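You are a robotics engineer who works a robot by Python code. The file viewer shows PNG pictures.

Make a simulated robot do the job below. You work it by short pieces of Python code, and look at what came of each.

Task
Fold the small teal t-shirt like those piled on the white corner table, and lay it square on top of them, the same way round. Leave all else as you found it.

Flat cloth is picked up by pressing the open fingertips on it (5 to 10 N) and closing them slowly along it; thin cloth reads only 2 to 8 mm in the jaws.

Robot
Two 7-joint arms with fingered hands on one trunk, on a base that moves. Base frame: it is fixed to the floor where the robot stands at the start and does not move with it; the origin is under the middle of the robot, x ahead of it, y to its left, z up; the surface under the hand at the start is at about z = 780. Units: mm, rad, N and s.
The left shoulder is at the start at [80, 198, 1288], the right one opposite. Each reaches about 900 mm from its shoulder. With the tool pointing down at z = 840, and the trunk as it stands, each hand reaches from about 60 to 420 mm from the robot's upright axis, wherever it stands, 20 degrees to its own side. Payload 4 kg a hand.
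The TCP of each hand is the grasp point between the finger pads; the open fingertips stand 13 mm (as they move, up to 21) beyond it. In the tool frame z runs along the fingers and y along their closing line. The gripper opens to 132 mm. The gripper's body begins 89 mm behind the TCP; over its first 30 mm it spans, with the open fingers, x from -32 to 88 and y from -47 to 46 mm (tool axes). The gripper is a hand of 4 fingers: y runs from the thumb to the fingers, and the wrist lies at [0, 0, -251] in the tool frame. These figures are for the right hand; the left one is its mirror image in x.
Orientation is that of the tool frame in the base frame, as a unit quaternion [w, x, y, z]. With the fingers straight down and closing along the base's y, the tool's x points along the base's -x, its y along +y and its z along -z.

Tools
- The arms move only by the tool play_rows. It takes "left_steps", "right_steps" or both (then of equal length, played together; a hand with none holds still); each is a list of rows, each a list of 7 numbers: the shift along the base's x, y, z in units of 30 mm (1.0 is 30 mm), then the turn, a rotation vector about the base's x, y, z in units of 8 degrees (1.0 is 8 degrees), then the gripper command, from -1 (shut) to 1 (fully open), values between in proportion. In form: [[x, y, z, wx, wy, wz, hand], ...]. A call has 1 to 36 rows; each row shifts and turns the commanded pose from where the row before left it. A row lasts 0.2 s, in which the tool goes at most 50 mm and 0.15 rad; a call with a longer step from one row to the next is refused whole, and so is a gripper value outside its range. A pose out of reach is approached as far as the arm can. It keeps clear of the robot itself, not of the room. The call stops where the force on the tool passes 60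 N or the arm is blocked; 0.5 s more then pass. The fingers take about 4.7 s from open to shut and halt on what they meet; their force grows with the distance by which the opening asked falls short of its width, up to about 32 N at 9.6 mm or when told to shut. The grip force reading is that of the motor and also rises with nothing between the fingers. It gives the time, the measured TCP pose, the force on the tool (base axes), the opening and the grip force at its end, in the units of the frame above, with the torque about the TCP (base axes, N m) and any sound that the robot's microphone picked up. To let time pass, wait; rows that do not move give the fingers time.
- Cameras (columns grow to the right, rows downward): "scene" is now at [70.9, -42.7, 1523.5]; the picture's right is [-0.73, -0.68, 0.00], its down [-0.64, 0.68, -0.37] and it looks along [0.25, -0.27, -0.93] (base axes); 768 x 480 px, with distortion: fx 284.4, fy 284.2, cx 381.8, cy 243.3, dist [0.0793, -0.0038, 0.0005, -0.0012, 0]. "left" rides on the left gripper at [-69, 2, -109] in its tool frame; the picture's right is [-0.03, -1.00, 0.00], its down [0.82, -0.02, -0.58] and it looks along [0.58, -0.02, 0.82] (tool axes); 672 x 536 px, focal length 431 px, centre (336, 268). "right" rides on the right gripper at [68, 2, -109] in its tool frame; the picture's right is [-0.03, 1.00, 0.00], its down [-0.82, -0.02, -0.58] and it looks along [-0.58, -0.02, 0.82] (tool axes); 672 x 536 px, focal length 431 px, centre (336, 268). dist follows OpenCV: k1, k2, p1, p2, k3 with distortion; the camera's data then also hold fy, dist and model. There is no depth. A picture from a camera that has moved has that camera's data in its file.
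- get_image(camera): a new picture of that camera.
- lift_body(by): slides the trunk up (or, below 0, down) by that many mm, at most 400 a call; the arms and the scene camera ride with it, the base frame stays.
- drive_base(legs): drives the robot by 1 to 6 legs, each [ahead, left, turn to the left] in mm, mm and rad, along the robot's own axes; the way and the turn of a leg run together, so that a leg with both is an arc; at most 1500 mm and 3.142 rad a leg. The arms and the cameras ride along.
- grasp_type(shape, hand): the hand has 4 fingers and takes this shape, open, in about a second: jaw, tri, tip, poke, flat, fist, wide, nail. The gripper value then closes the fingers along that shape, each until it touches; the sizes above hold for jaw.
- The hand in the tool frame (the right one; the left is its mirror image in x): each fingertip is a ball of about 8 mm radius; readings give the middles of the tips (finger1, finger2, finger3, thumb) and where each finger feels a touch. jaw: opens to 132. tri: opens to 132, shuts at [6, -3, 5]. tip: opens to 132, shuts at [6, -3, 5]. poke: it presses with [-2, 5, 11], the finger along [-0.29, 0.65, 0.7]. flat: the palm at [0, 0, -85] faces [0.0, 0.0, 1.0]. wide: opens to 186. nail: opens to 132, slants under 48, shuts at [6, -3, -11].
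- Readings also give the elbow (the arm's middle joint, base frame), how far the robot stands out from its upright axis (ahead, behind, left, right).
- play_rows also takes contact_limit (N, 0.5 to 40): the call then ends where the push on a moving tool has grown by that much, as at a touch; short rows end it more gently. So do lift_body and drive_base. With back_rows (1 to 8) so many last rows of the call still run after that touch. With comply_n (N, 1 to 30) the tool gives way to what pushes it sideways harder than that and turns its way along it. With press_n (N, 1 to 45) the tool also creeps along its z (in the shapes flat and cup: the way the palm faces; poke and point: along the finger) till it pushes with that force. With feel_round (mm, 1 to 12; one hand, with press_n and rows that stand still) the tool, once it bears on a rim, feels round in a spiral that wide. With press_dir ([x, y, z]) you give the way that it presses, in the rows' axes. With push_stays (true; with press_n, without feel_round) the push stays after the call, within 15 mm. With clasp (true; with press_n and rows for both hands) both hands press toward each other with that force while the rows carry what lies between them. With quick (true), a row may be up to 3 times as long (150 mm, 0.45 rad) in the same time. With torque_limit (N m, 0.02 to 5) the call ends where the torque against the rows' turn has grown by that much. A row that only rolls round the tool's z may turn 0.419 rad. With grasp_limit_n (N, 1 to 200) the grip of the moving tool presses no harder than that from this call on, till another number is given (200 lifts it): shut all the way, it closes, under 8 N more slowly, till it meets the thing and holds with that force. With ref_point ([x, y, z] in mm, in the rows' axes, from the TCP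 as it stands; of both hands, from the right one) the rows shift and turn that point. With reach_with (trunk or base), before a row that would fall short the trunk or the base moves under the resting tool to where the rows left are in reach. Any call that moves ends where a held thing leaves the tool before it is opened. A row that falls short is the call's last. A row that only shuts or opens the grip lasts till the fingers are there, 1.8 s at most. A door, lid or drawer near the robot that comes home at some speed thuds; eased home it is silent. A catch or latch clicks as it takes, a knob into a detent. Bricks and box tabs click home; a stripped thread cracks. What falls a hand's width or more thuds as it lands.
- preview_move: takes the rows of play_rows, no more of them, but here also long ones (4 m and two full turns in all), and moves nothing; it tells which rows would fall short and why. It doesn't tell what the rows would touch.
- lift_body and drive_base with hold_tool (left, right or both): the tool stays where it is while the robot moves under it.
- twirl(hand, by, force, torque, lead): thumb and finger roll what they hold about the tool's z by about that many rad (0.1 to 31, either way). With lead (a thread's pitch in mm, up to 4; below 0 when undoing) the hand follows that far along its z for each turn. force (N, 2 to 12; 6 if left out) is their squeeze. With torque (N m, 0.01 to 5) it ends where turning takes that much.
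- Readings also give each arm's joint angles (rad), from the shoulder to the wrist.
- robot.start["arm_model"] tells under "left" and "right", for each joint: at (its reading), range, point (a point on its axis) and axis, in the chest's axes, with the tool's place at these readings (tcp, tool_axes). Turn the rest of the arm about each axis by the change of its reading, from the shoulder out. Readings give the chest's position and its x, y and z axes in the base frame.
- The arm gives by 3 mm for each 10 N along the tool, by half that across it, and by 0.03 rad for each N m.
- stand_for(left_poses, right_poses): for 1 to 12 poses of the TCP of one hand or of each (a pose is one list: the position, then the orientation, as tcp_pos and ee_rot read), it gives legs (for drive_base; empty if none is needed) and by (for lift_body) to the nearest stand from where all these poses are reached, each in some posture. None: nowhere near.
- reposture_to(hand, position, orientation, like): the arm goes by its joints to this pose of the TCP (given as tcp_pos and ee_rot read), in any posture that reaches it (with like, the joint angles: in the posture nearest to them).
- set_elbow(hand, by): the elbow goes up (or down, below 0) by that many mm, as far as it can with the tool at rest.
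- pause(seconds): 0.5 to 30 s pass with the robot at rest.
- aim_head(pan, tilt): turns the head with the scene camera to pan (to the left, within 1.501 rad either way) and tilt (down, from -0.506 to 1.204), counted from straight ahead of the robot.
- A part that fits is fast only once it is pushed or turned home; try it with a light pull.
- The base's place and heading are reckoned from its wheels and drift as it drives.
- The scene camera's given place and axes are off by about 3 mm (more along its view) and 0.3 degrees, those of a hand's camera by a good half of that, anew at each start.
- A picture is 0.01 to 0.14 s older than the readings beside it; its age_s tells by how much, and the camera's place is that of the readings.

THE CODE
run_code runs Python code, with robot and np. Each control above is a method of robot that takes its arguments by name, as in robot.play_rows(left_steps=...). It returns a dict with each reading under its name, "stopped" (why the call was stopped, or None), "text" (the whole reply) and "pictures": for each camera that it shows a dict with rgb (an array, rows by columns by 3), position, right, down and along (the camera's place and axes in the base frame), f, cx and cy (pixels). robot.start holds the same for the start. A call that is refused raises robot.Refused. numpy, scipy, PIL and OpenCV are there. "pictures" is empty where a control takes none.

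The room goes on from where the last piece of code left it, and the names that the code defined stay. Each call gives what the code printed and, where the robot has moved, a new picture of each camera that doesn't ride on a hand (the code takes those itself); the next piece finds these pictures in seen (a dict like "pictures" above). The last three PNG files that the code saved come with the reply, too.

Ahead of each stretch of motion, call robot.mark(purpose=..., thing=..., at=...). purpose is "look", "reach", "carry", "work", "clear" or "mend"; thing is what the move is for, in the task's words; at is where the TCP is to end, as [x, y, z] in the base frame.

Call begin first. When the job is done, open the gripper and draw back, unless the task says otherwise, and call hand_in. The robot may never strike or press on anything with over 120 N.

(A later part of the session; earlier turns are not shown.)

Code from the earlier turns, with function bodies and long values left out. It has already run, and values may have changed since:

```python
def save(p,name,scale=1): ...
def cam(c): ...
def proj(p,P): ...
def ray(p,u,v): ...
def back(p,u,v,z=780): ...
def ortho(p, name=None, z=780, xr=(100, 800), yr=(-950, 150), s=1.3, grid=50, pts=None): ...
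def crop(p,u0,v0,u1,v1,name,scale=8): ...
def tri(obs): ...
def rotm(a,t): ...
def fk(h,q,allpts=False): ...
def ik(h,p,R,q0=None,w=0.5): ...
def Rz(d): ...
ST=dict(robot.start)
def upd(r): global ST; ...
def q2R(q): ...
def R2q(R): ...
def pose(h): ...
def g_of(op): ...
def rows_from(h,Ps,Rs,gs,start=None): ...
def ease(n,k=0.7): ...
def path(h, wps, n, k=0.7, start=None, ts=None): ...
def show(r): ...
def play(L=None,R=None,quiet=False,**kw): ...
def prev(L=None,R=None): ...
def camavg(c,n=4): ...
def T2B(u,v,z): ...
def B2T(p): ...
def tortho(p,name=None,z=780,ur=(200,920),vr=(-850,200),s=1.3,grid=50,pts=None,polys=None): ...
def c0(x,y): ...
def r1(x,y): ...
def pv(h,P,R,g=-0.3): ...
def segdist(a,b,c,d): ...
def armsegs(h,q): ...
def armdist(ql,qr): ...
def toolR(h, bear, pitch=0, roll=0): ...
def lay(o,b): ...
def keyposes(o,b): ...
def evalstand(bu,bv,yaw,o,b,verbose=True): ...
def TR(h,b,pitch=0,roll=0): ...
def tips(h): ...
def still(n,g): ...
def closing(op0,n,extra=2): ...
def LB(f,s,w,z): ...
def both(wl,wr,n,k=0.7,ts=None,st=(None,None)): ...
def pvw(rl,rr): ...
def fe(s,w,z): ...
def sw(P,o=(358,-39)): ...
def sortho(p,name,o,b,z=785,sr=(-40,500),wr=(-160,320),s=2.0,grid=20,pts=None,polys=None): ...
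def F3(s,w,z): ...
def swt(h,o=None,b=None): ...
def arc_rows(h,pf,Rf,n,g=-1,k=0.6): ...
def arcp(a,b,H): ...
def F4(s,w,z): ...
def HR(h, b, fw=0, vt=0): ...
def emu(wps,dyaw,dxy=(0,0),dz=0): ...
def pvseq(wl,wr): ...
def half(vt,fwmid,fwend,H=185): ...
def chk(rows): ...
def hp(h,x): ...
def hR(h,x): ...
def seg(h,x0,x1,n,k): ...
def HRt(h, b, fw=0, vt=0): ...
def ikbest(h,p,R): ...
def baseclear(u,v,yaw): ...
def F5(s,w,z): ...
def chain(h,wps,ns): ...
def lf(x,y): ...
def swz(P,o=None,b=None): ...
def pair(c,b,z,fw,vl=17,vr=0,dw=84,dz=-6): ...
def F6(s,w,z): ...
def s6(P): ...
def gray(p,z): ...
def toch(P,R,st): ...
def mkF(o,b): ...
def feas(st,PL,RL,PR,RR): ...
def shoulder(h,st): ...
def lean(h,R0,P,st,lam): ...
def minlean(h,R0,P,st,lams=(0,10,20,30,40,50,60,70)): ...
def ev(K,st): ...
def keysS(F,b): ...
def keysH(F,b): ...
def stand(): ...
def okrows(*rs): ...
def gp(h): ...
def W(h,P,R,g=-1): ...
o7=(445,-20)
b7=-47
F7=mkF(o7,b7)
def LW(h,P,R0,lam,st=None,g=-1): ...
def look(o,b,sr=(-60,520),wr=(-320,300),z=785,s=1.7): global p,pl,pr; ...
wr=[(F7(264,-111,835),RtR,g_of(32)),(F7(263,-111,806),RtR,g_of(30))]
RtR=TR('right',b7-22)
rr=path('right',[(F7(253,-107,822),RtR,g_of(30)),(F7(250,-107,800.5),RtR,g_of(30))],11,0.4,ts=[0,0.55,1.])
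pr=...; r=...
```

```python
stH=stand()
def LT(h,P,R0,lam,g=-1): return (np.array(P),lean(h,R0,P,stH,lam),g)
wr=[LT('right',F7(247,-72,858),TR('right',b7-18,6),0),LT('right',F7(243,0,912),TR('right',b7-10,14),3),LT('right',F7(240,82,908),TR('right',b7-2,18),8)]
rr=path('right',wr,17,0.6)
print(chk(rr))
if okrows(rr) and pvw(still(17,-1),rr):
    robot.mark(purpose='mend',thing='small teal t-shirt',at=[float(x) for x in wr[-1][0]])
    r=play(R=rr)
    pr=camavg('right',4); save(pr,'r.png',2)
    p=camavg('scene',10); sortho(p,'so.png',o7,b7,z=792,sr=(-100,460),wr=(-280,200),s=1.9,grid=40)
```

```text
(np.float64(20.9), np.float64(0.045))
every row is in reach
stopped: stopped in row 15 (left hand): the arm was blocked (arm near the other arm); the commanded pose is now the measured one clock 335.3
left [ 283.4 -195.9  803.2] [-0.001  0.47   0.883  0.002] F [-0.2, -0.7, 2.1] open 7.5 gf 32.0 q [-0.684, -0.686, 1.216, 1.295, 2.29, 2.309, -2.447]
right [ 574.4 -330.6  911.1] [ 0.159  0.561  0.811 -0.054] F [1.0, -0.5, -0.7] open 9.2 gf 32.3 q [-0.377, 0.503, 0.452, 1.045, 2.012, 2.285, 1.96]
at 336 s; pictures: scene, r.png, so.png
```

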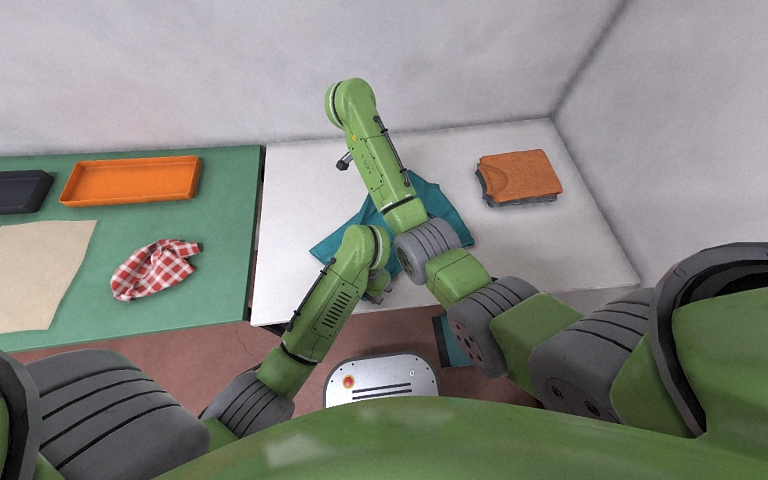

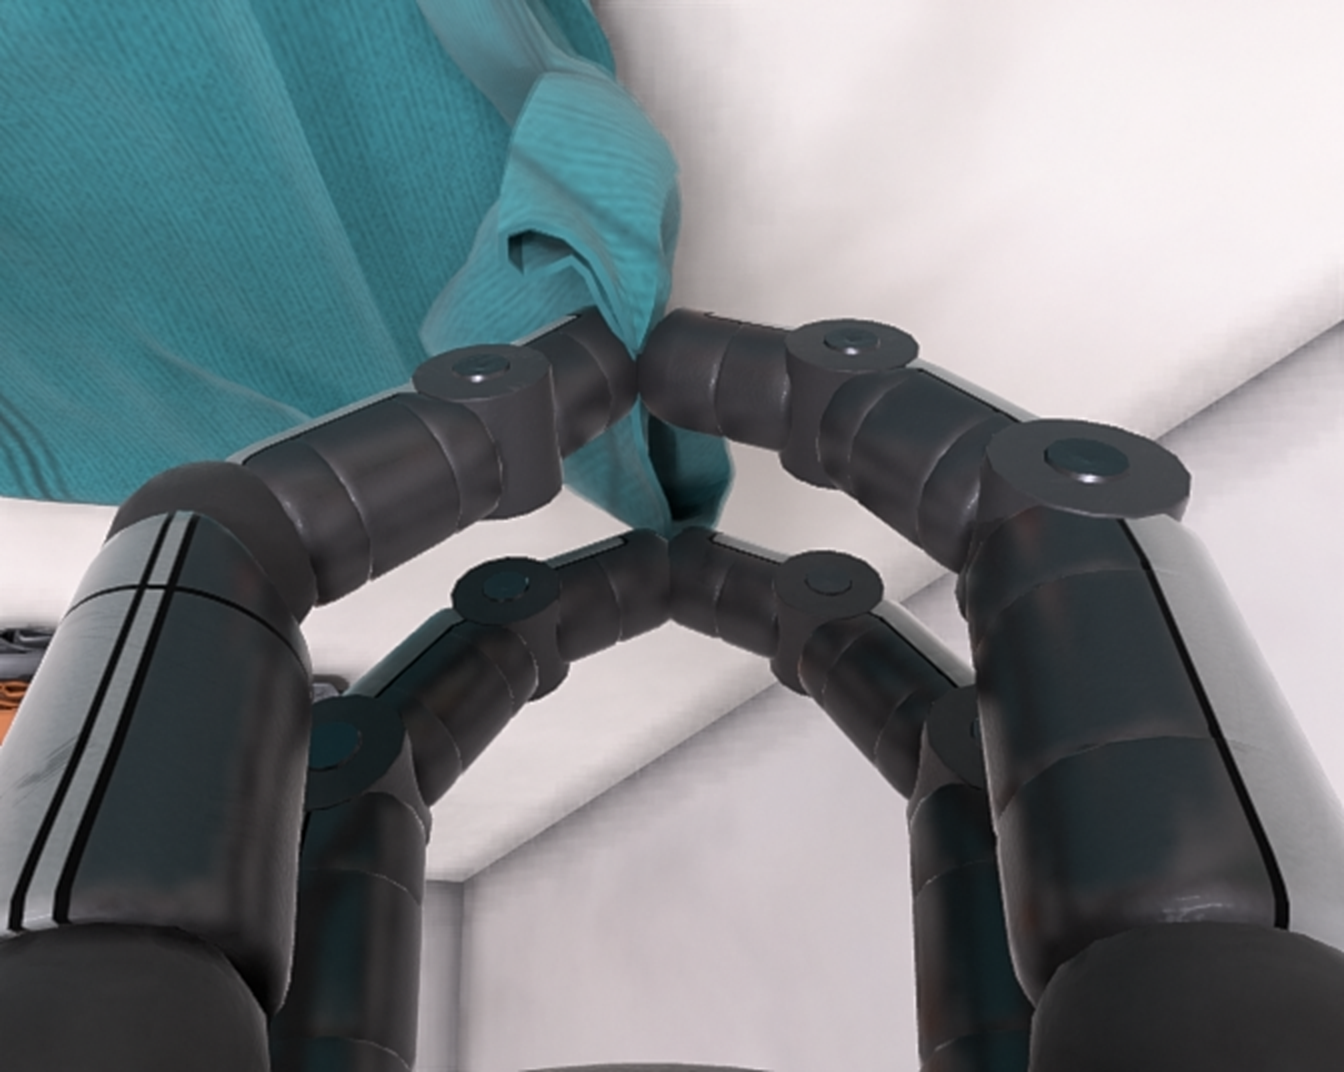

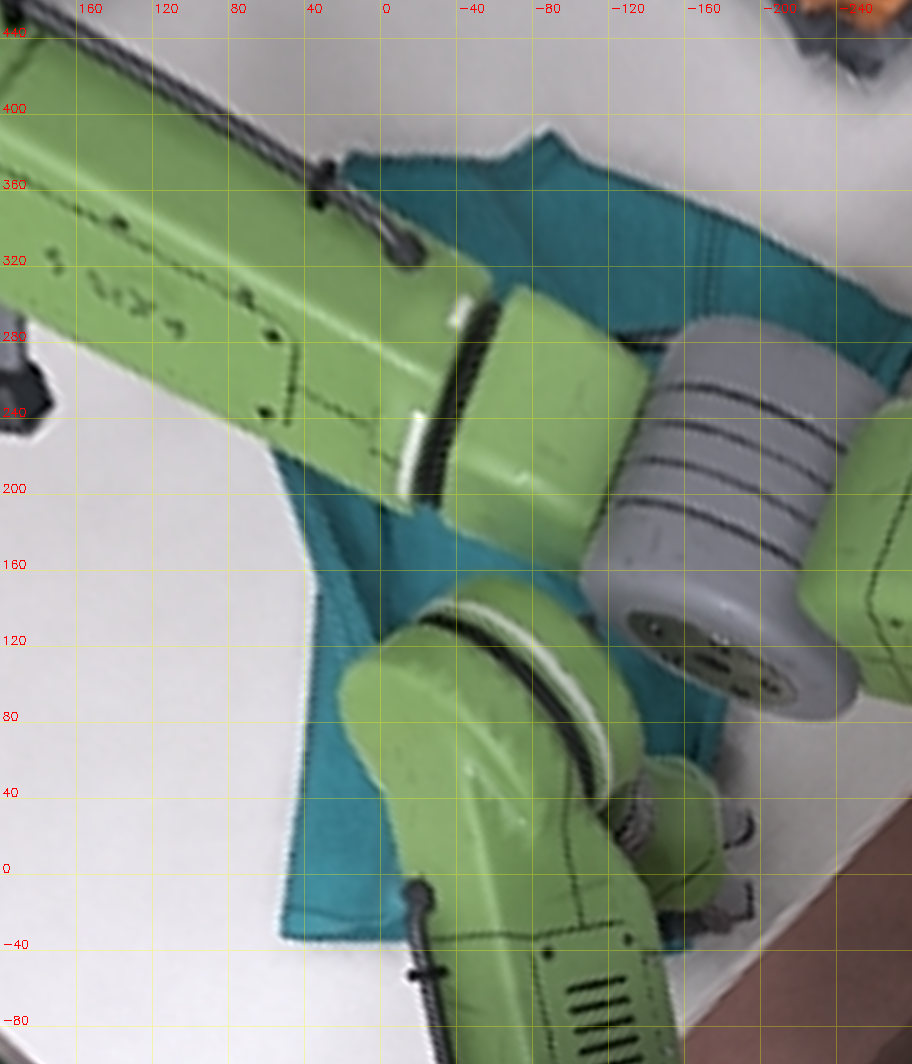

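```python
print(swz(pose('right')[0],o7,b7), armdist(np.array(ST['left_joint angles']),np.array(ST['right_joint angles'])))
wr=[LT('right',F7(242,15,908),TR('right',b7-12,13),4),LT('right',F7(242,-45,866),TR('right',b7-22,6),0),LT('right',F7(241,-75,814),TR('right',b7-29,0),0)]
rr=path('right',wr,14,0.6)
if okrows(rr) and pvw(still(14,-1),rr):
    robot.mark(purpose='work',thing='small teal t-shirt',at=[float(x) for x in wr[-1][0]])
    r=play(R=rr)
    pr=camavg('right',4); save(pr,'r.png',2)
    p=camavg('scene',10); sortho(p,'so.png',o7,b7,z=792,sr=(-100,460),wr=(-280,200),s=1.9,grid=40)
```

```text
[242.  43. 911.] 93.37621930445722
every row is in reach
stopped: None clock 338.9
left [ 283.6 -196.1  803.1] [-0.001  0.47   0.883  0.002] F [-0.1, -0.7, 2.0] open 7.5 gf 32.0 q [-0.684, -0.684, 1.216, 1.295, 2.29, 2.309, -2.447]
right [ 469.3 -385.3  813.3] [-0.001  0.715  0.699  0.001] F [0.3, -1.1, 2.0] open 9.2 gf 32.1 q [-0.133, 0.26, 0.421, 1.225, 2.197, 2.45, 2.084]
at 339 s; pictures: scene, r.png, so.png
```

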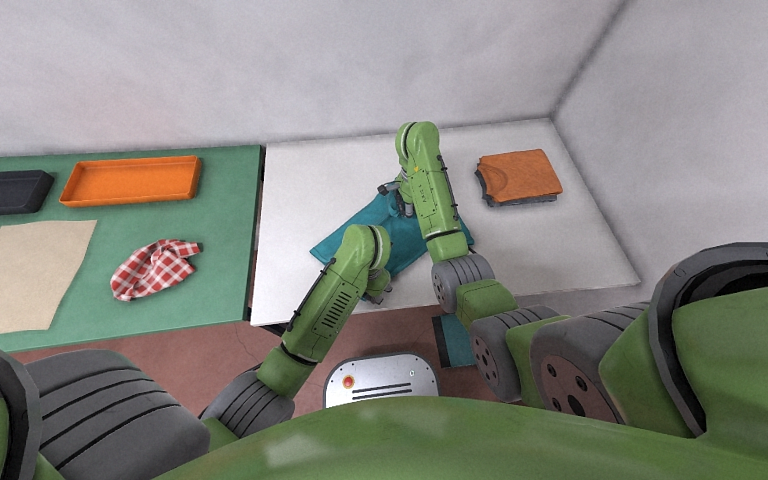

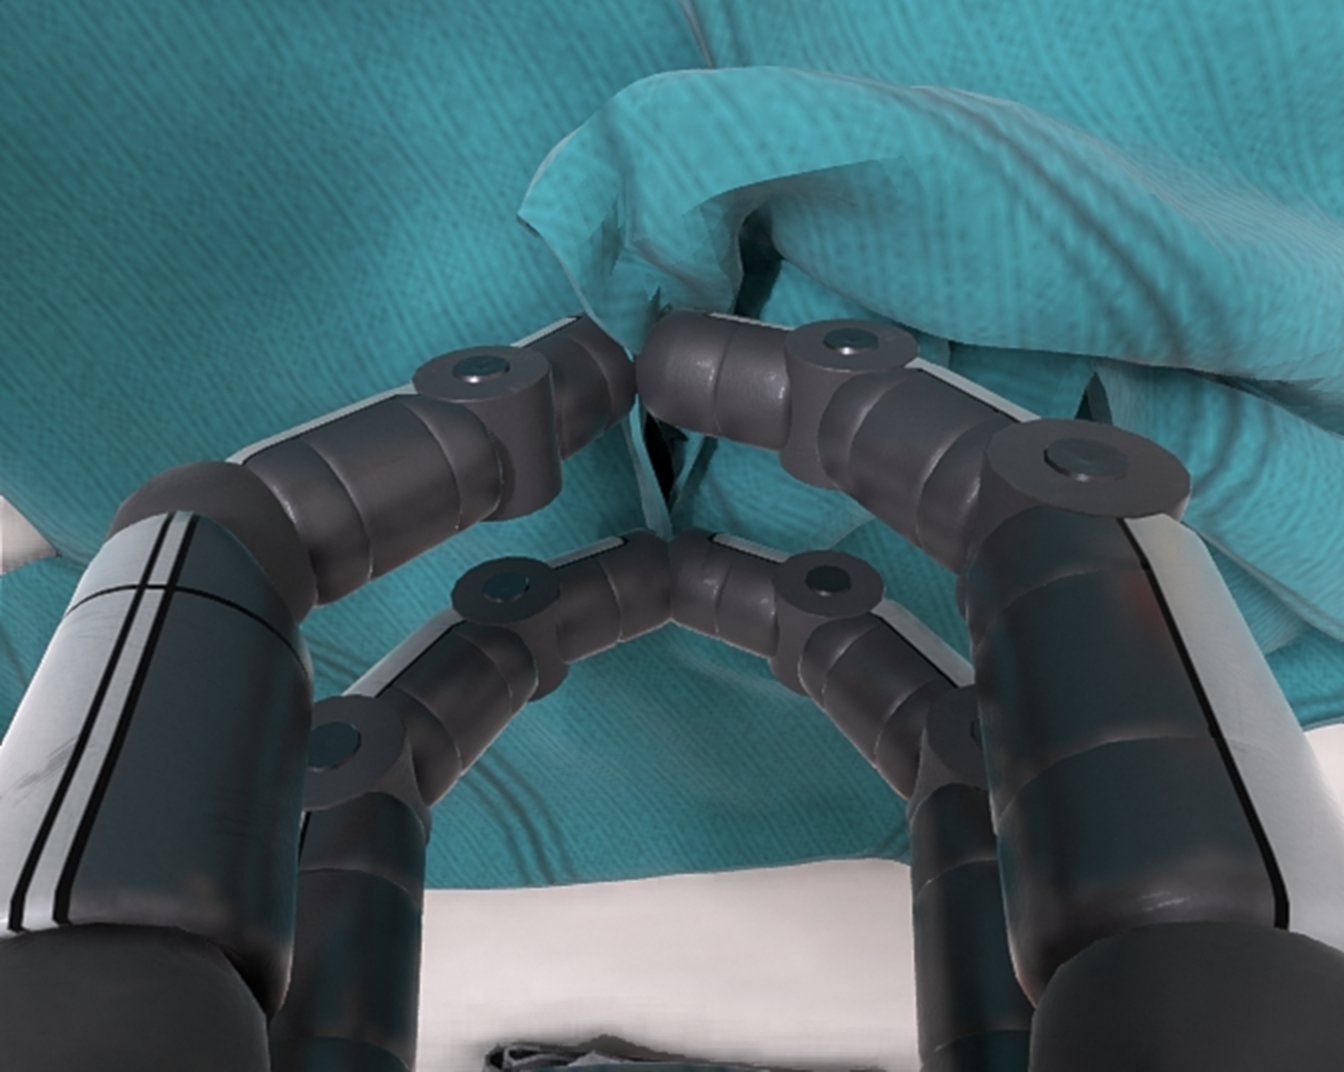

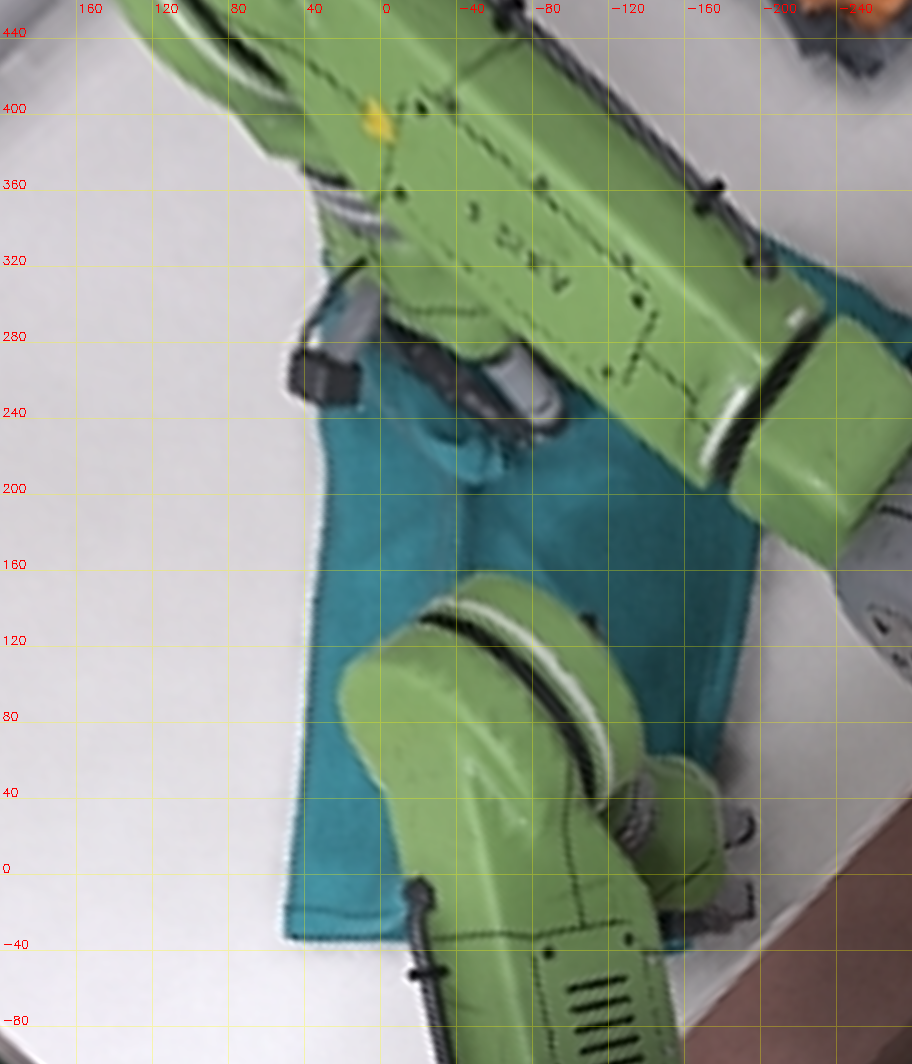

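```python
pL,RL=pose('left')
Lp=F7(-12,-152,809); RLl=lean('left',TR('left',b7-174),Lp,stH,24)
wr=[LT('right',F7(242,-45,866),TR('right',b7-20,6),0),LT('right',F7(240,20,912),TR('right',b7-10,14),3),LT('right',F7(234,108,888),TR('right',b7+2,14),10)]
qL,e=ik('left',*toch(Lp,RLl,stH),np.array(ST['left_joint angles'])); print(e,np.round(qL,2))
q=np.array(ST['right_joint angles'])
for w in wr:
    q,e=ik('right',*toch(w[0],w[1],stH),q); print(round(e,1),np.round(q,2),round(armdist(qL,q)),round(armdist(np.array(ST['left_joint angles']),q)))
rr=path('right',wr,18,0.6); rl=path('left',[(Lp,RLl,-1)],11,0.6)+still(7,-1)
print(chk(rl),chk(rr),pvw(rl,rr))
```

```text
0.002288352480471618 [-0.68 -0.91  0.96  1.76  2.64  1.67 -2.11]
0.0 [-0.21  0.32  0.55  1.1   2.01  2.55  1.89] 203 142
0.0 [-0.33  0.48  0.51  1.02  1.96  2.42  1.89] 184 106
0.0 [-0.4   0.68  0.28  0.89  2.27  1.93  2.11] 173 88
every row is in reach
(np.float64(0.7), np.float64(0.051)) (np.float64(18.6), np.float64(0.051)) True
at 339 s; pictures: scene
```

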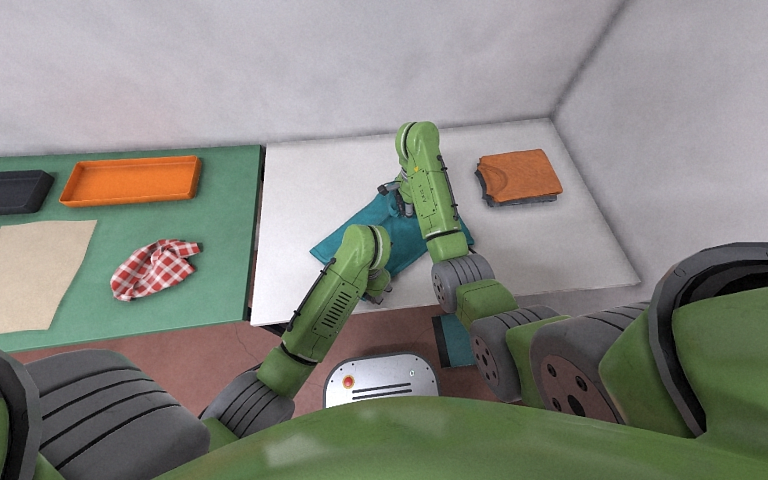

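```python
robot.mark(purpose='mend',thing='small teal t-shirt',at=[float(x) for x in wr[-1][0]])
r=play(rl,rr); print(swz(pose('right')[0],o7,b7))
pr=camavg('right',4); save(pr,'r.png',2)
p=camavg('scene',10); sortho(p,'so.png',o7,b7,z=792,sr=(-100,460),wr=(-280,200),s=1.9,grid=40)
```

```text
stopped: None clock 343.1
left [ 283.4 -196.1  808.8] [ 0.188  0.46   0.863 -0.091] F [0.1, -1.5, -1.5] open 7.5 gf 32.3 q [-0.688, -0.904, 0.92, 1.805, 2.628, 1.676, -2.105]
right [ 628.8 -293.1  888.5] [ 0.181  0.501  0.846 -0.013] F [0.0, -1.0, 0.7] open 9.2 gf 31.8 q [-0.408, 0.688, 0.234, 0.956, 2.26, 1.955, 2.101]
[234. 109. 888.]
at 344 s; pictures: scene, r.png, so.png
```

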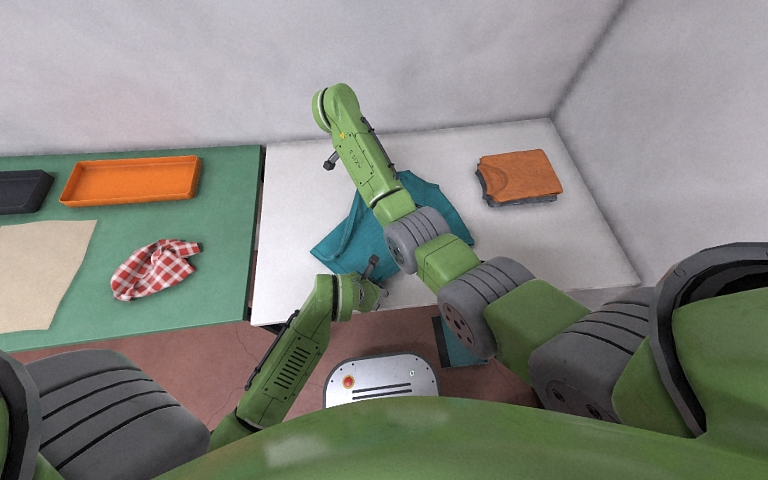

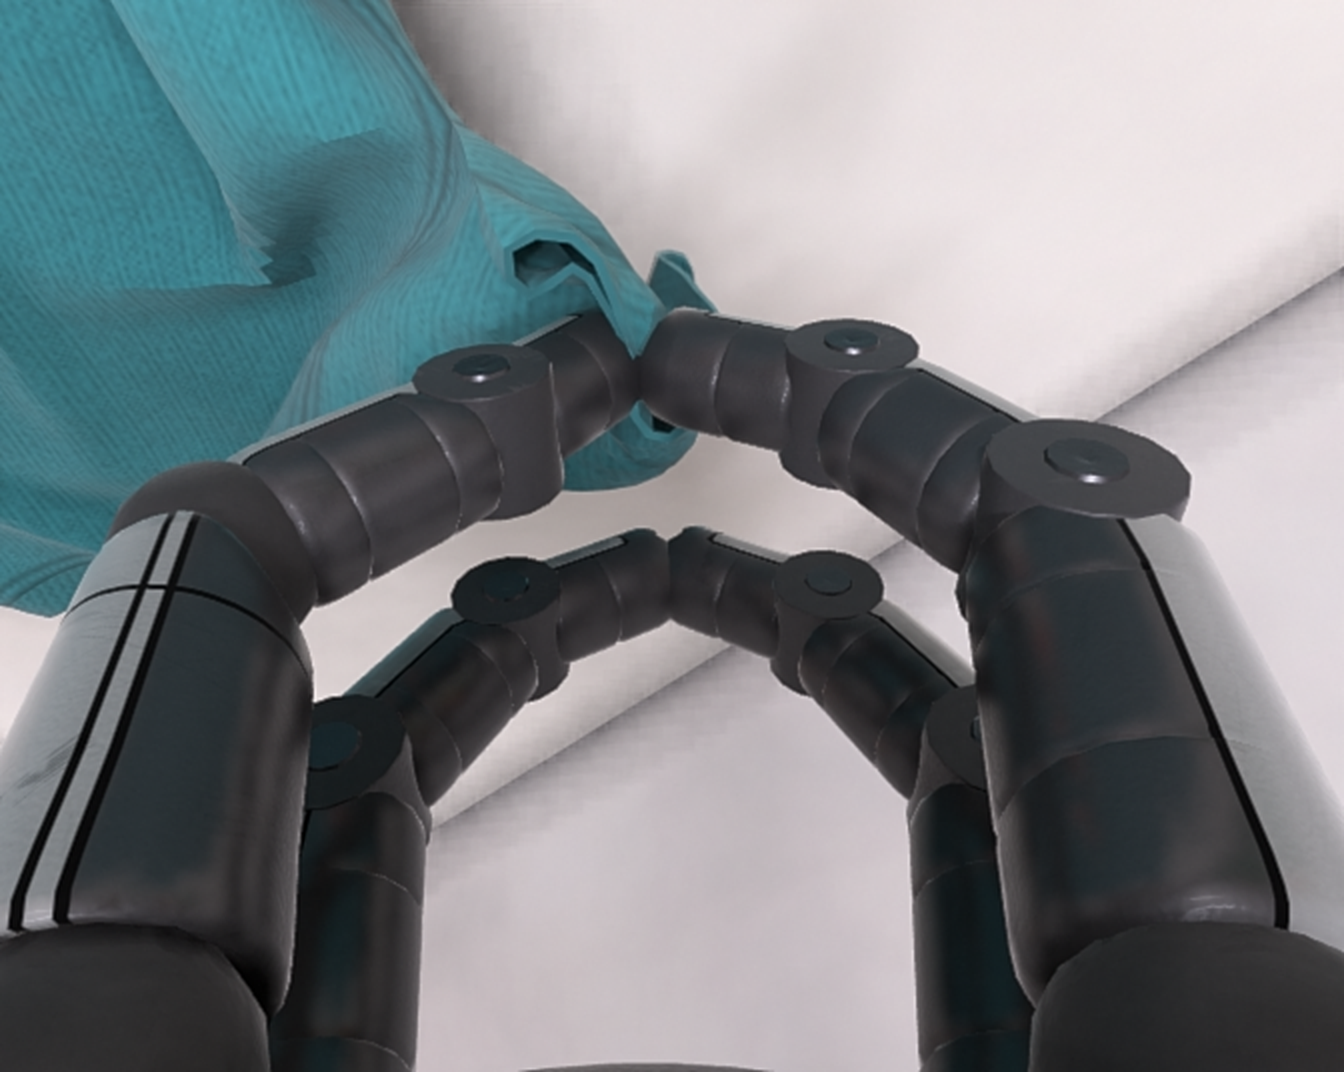

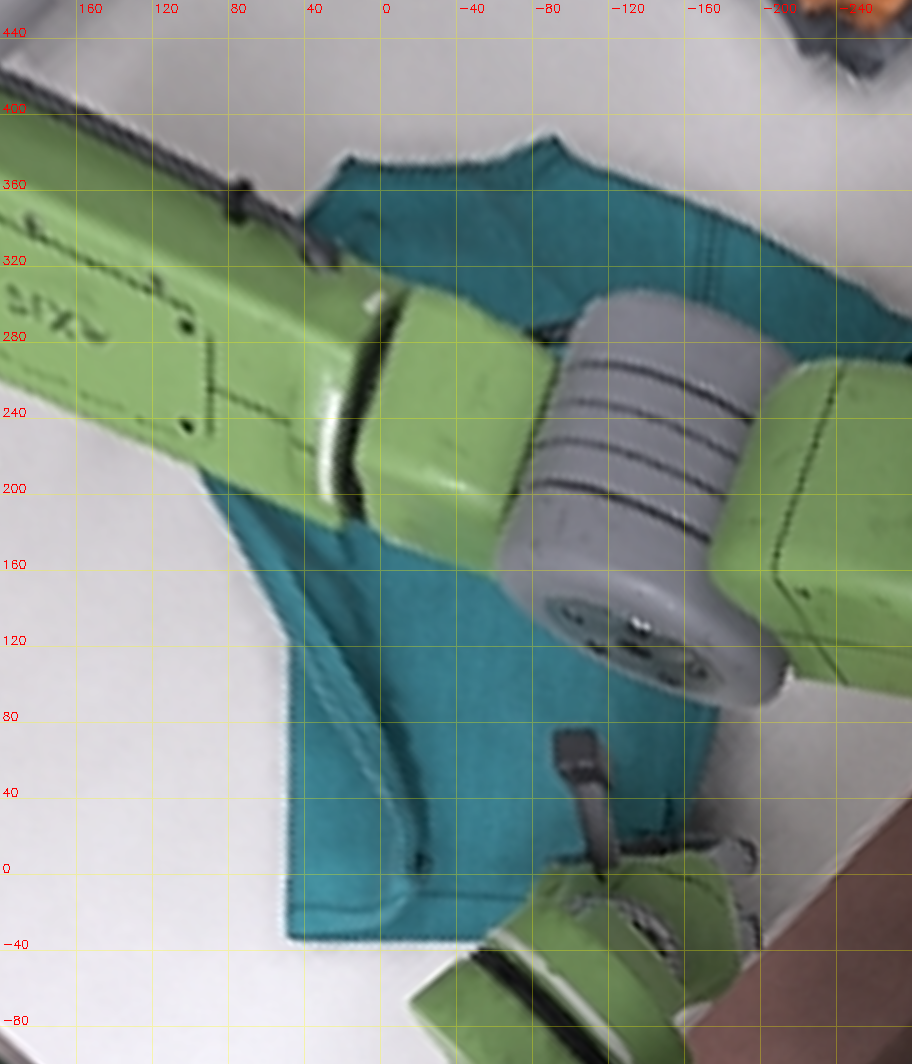

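```python
wr=[LT('right',F7(244,52,928),TR('right',b7-8,14),6),LT('right',F7(248,-38,886),TR('right',b7-20,8),0),LT('right',F7(246,-74,815),TR('right',b7-28,0),0)]
rr=path('right',wr,16,0.6)
if okrows(rr) and pvw(still(16,-1),rr):
    robot.mark(purpose='work',thing='small teal t-shirt',at=[float(x) for x in wr[-1][0]])
    r=play(R=rr)
    pr=camavg('right',4); save(pr,'r.png',2)
    p=camavg('scene',10); sortho(p,'so.png',o7,b7,z=792,sr=(-100,460),wr=(-280,200),s=1.9,grid=40)
```

```text
every row is in reach
stopped: None clock 350.8
left [ 283.4 -196.5  808.7] [ 0.188  0.46   0.863 -0.091] F [0.1, -1.4, -1.5] open 7.5 gf 32.1 q [-0.686, -0.902, 0.92, 1.805, 2.628, 1.676, -2.107]
right [ 472.6 -389.2  814.6] [-0.004  0.709  0.705 -0.002] F [0.6, -0.5, 1.4] open 9.2 gf 31.8 q [-0.126, 0.298, 0.379, 1.227, 2.187, 2.466, 2.049]
at 352 s; pictures: scene, r.png, so.png
```

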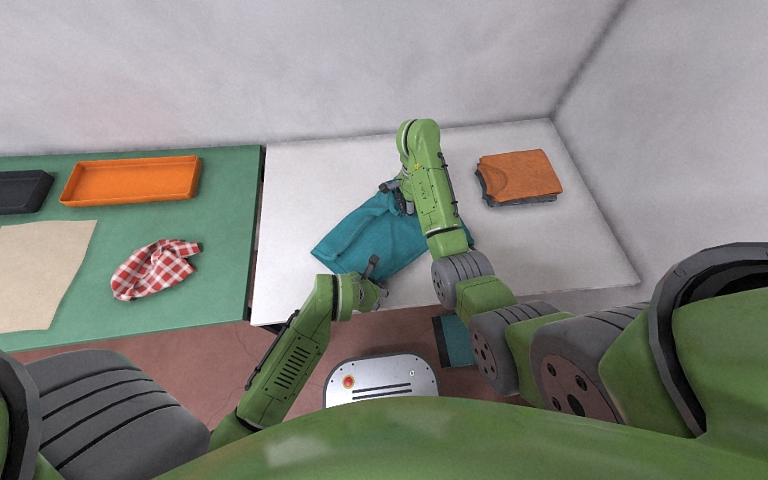

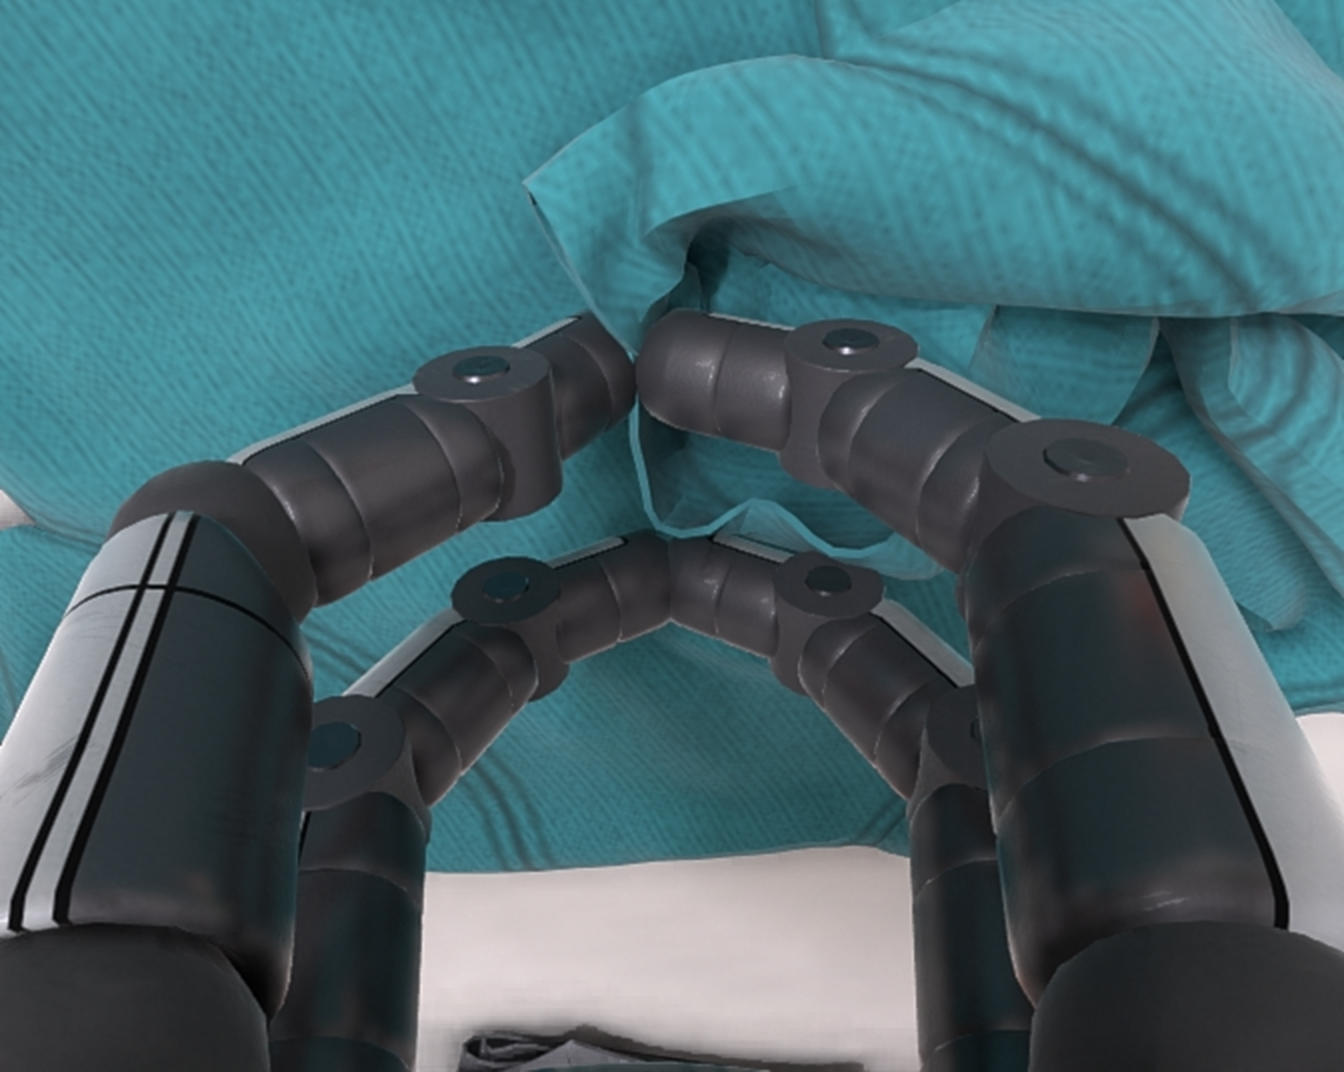

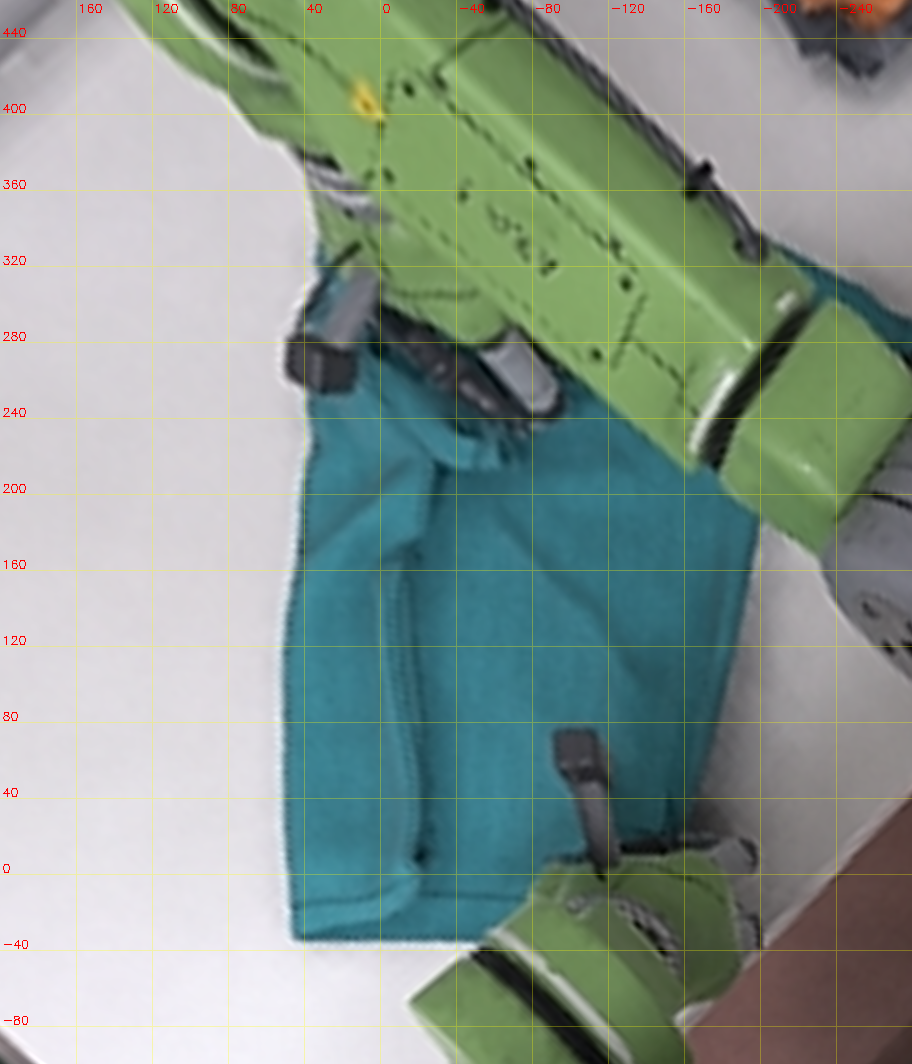

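```python
wr=[(F7(256,-92,812),TR('right',b7-26),g_of(42)),(F7(275,-95,865),TR('right',b7+5,2),g_of(56)),(F7(300,-45,900),HR('right',b7-15,3,4),g_of(80))]
rr=path('right',wr,22,0.25,ts=[0,0.25,0.55,1.])
print(chk(rr))
if okrows(rr) and pvw(still(22,-1),rr):
    robot.mark(purpose='mend',thing='small teal t-shirt',at=[float(x) for x in wr[-1][0]])
    r=play(R=rr)
    pr=camavg('right',5); save(pr,'r.png',2)
    sortho(pr,'o1.png',o7,b7,z=800,sr=(160,420),wr=(-140,100),s=3.6)
    p=camavg('scene',12); crop(p,355,150,475,250,'c1.png',9)
```

```text
(np.float64(12.9), np.float64(0.14))
every row is in reach
stopped: None clock 359.9
left [ 283.5 -196.4  808.6] [ 0.188  0.46   0.863 -0.091] F [0.4, -0.9, -0.9] open 7.5 gf 31.9 q [-0.688, -0.885, 0.888, 1.819, 2.627, 1.679, -2.107]
right [ 523.9 -423.4  900. ] [ 0.038 -0.113  0.993 -0.018] F [-1.1, 0.3, -0.1] open 78.5 gf 0.1 q [-0.084, 0.326, 0.768, 0.869, 2.217, 2.4, 0.246]
at 360 s; pictures: scene, r.png, o1.png, c1.png
```

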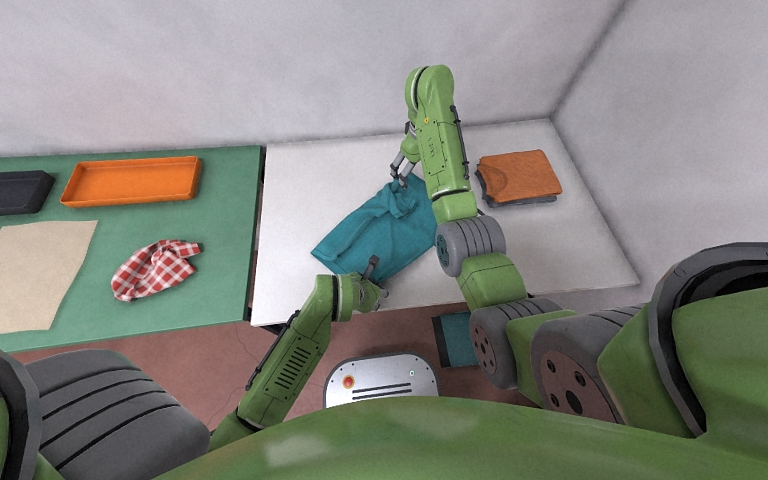

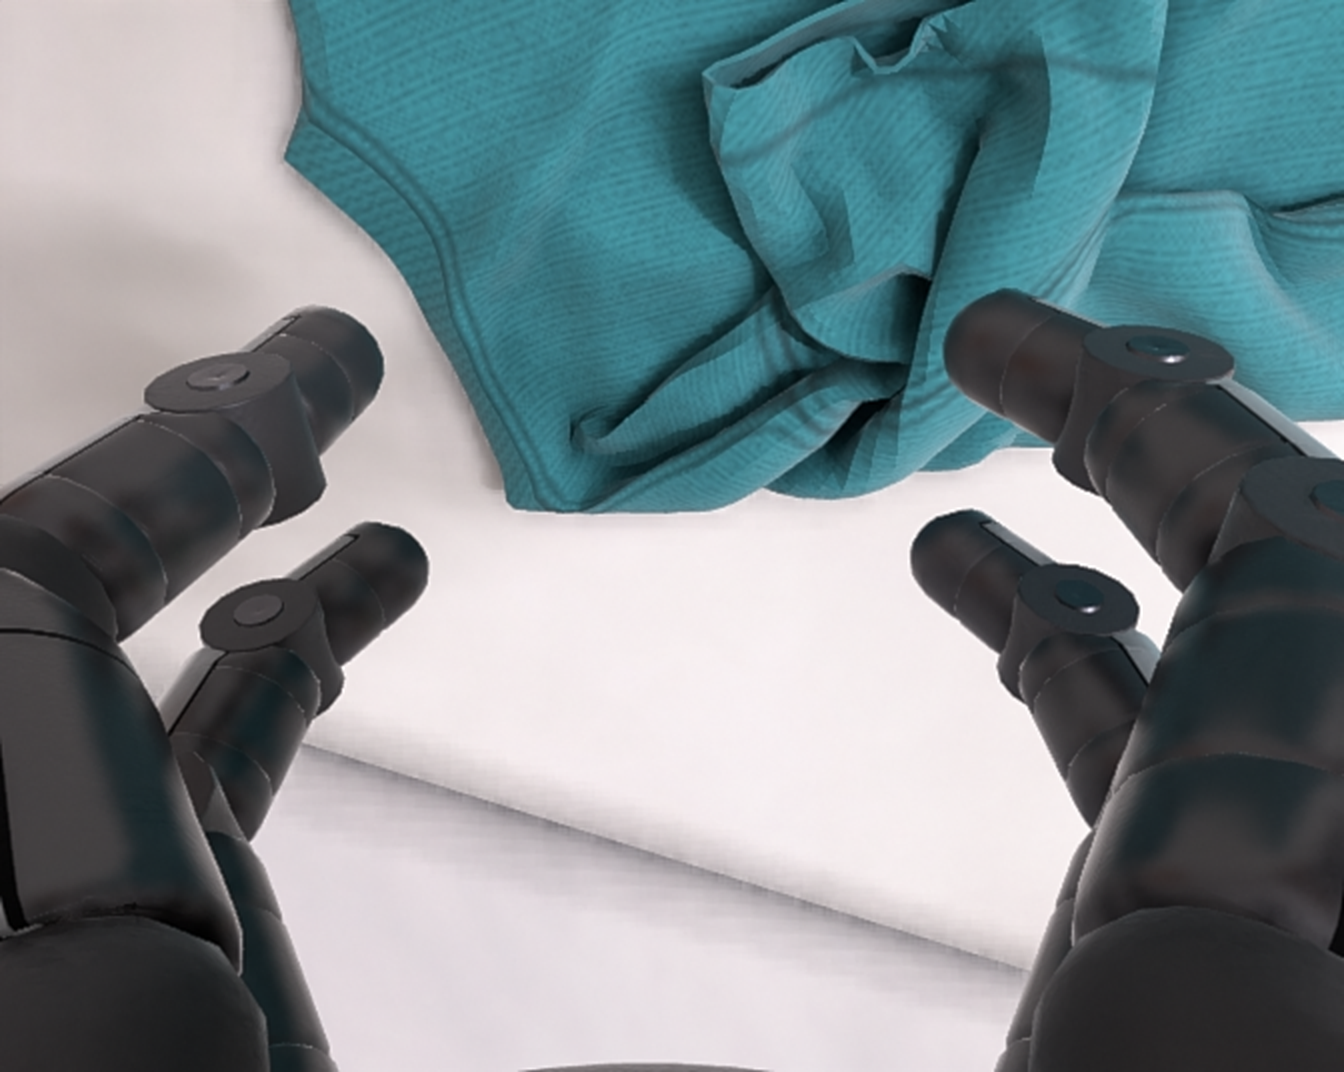

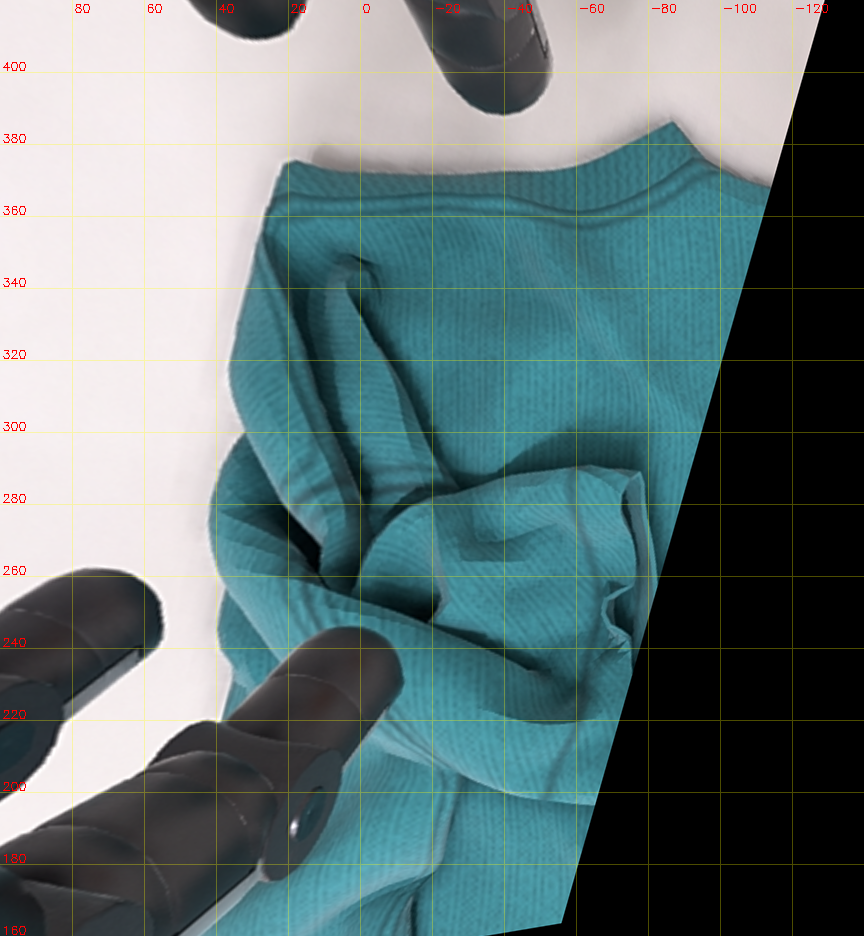

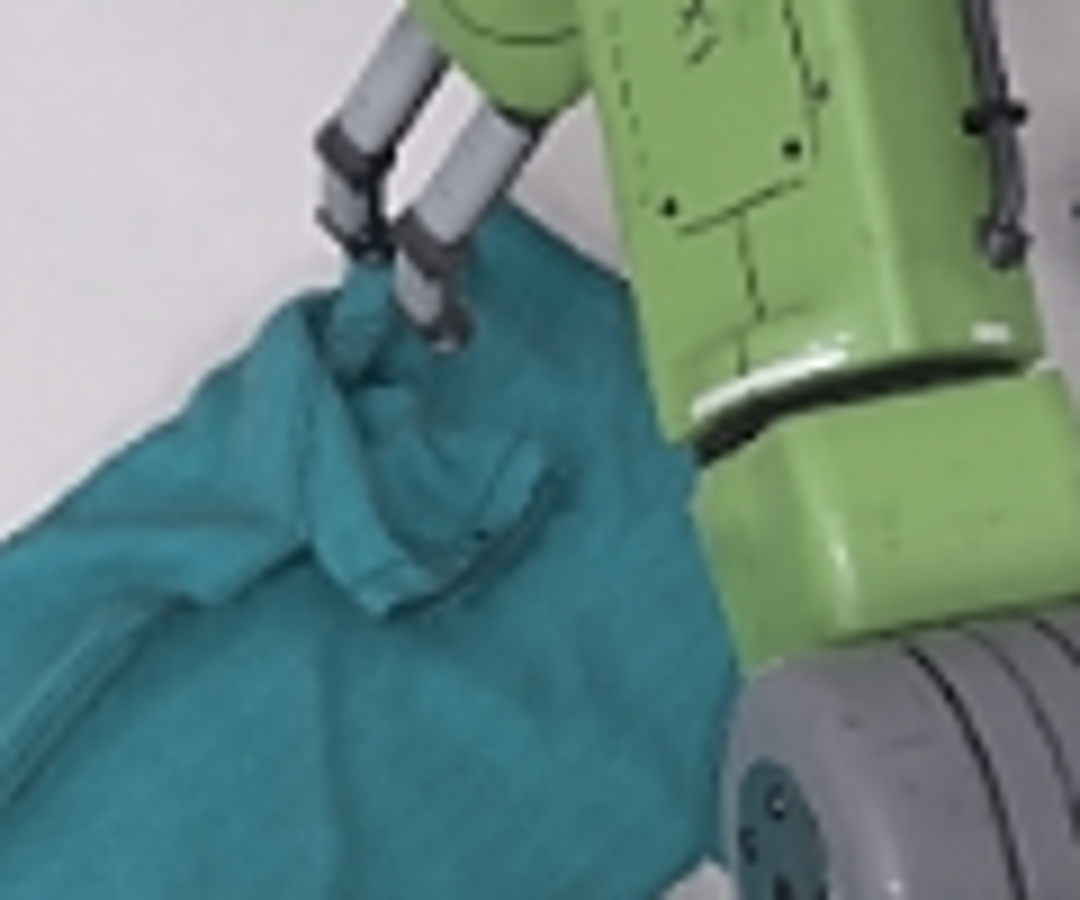

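```python
R12=pr; S12=p
crop(S12,385,180,430,225,'c1.png',22)
crop(R12,330,0,520,150,'c2.png',6)
for z in (795,805,815,825):
    X=back(R12,353,36,z); print(z,swz(X,o7,b7),(np.ravel(proj(S12,X))[:2]-[385,180]+0.5)*22)
```

```text
795 [288. -77. 795.] [670.20965044 496.6997633 ]
805 [288. -78. 805.] [686.06183339 464.28244044]
815 [287. -80. 815.] [702.28376575 431.1112522 ]
825 [287. -82. 825.] [718.8887958  397.15905577]
at 360 s; pictures: c1.png, c2.png
```

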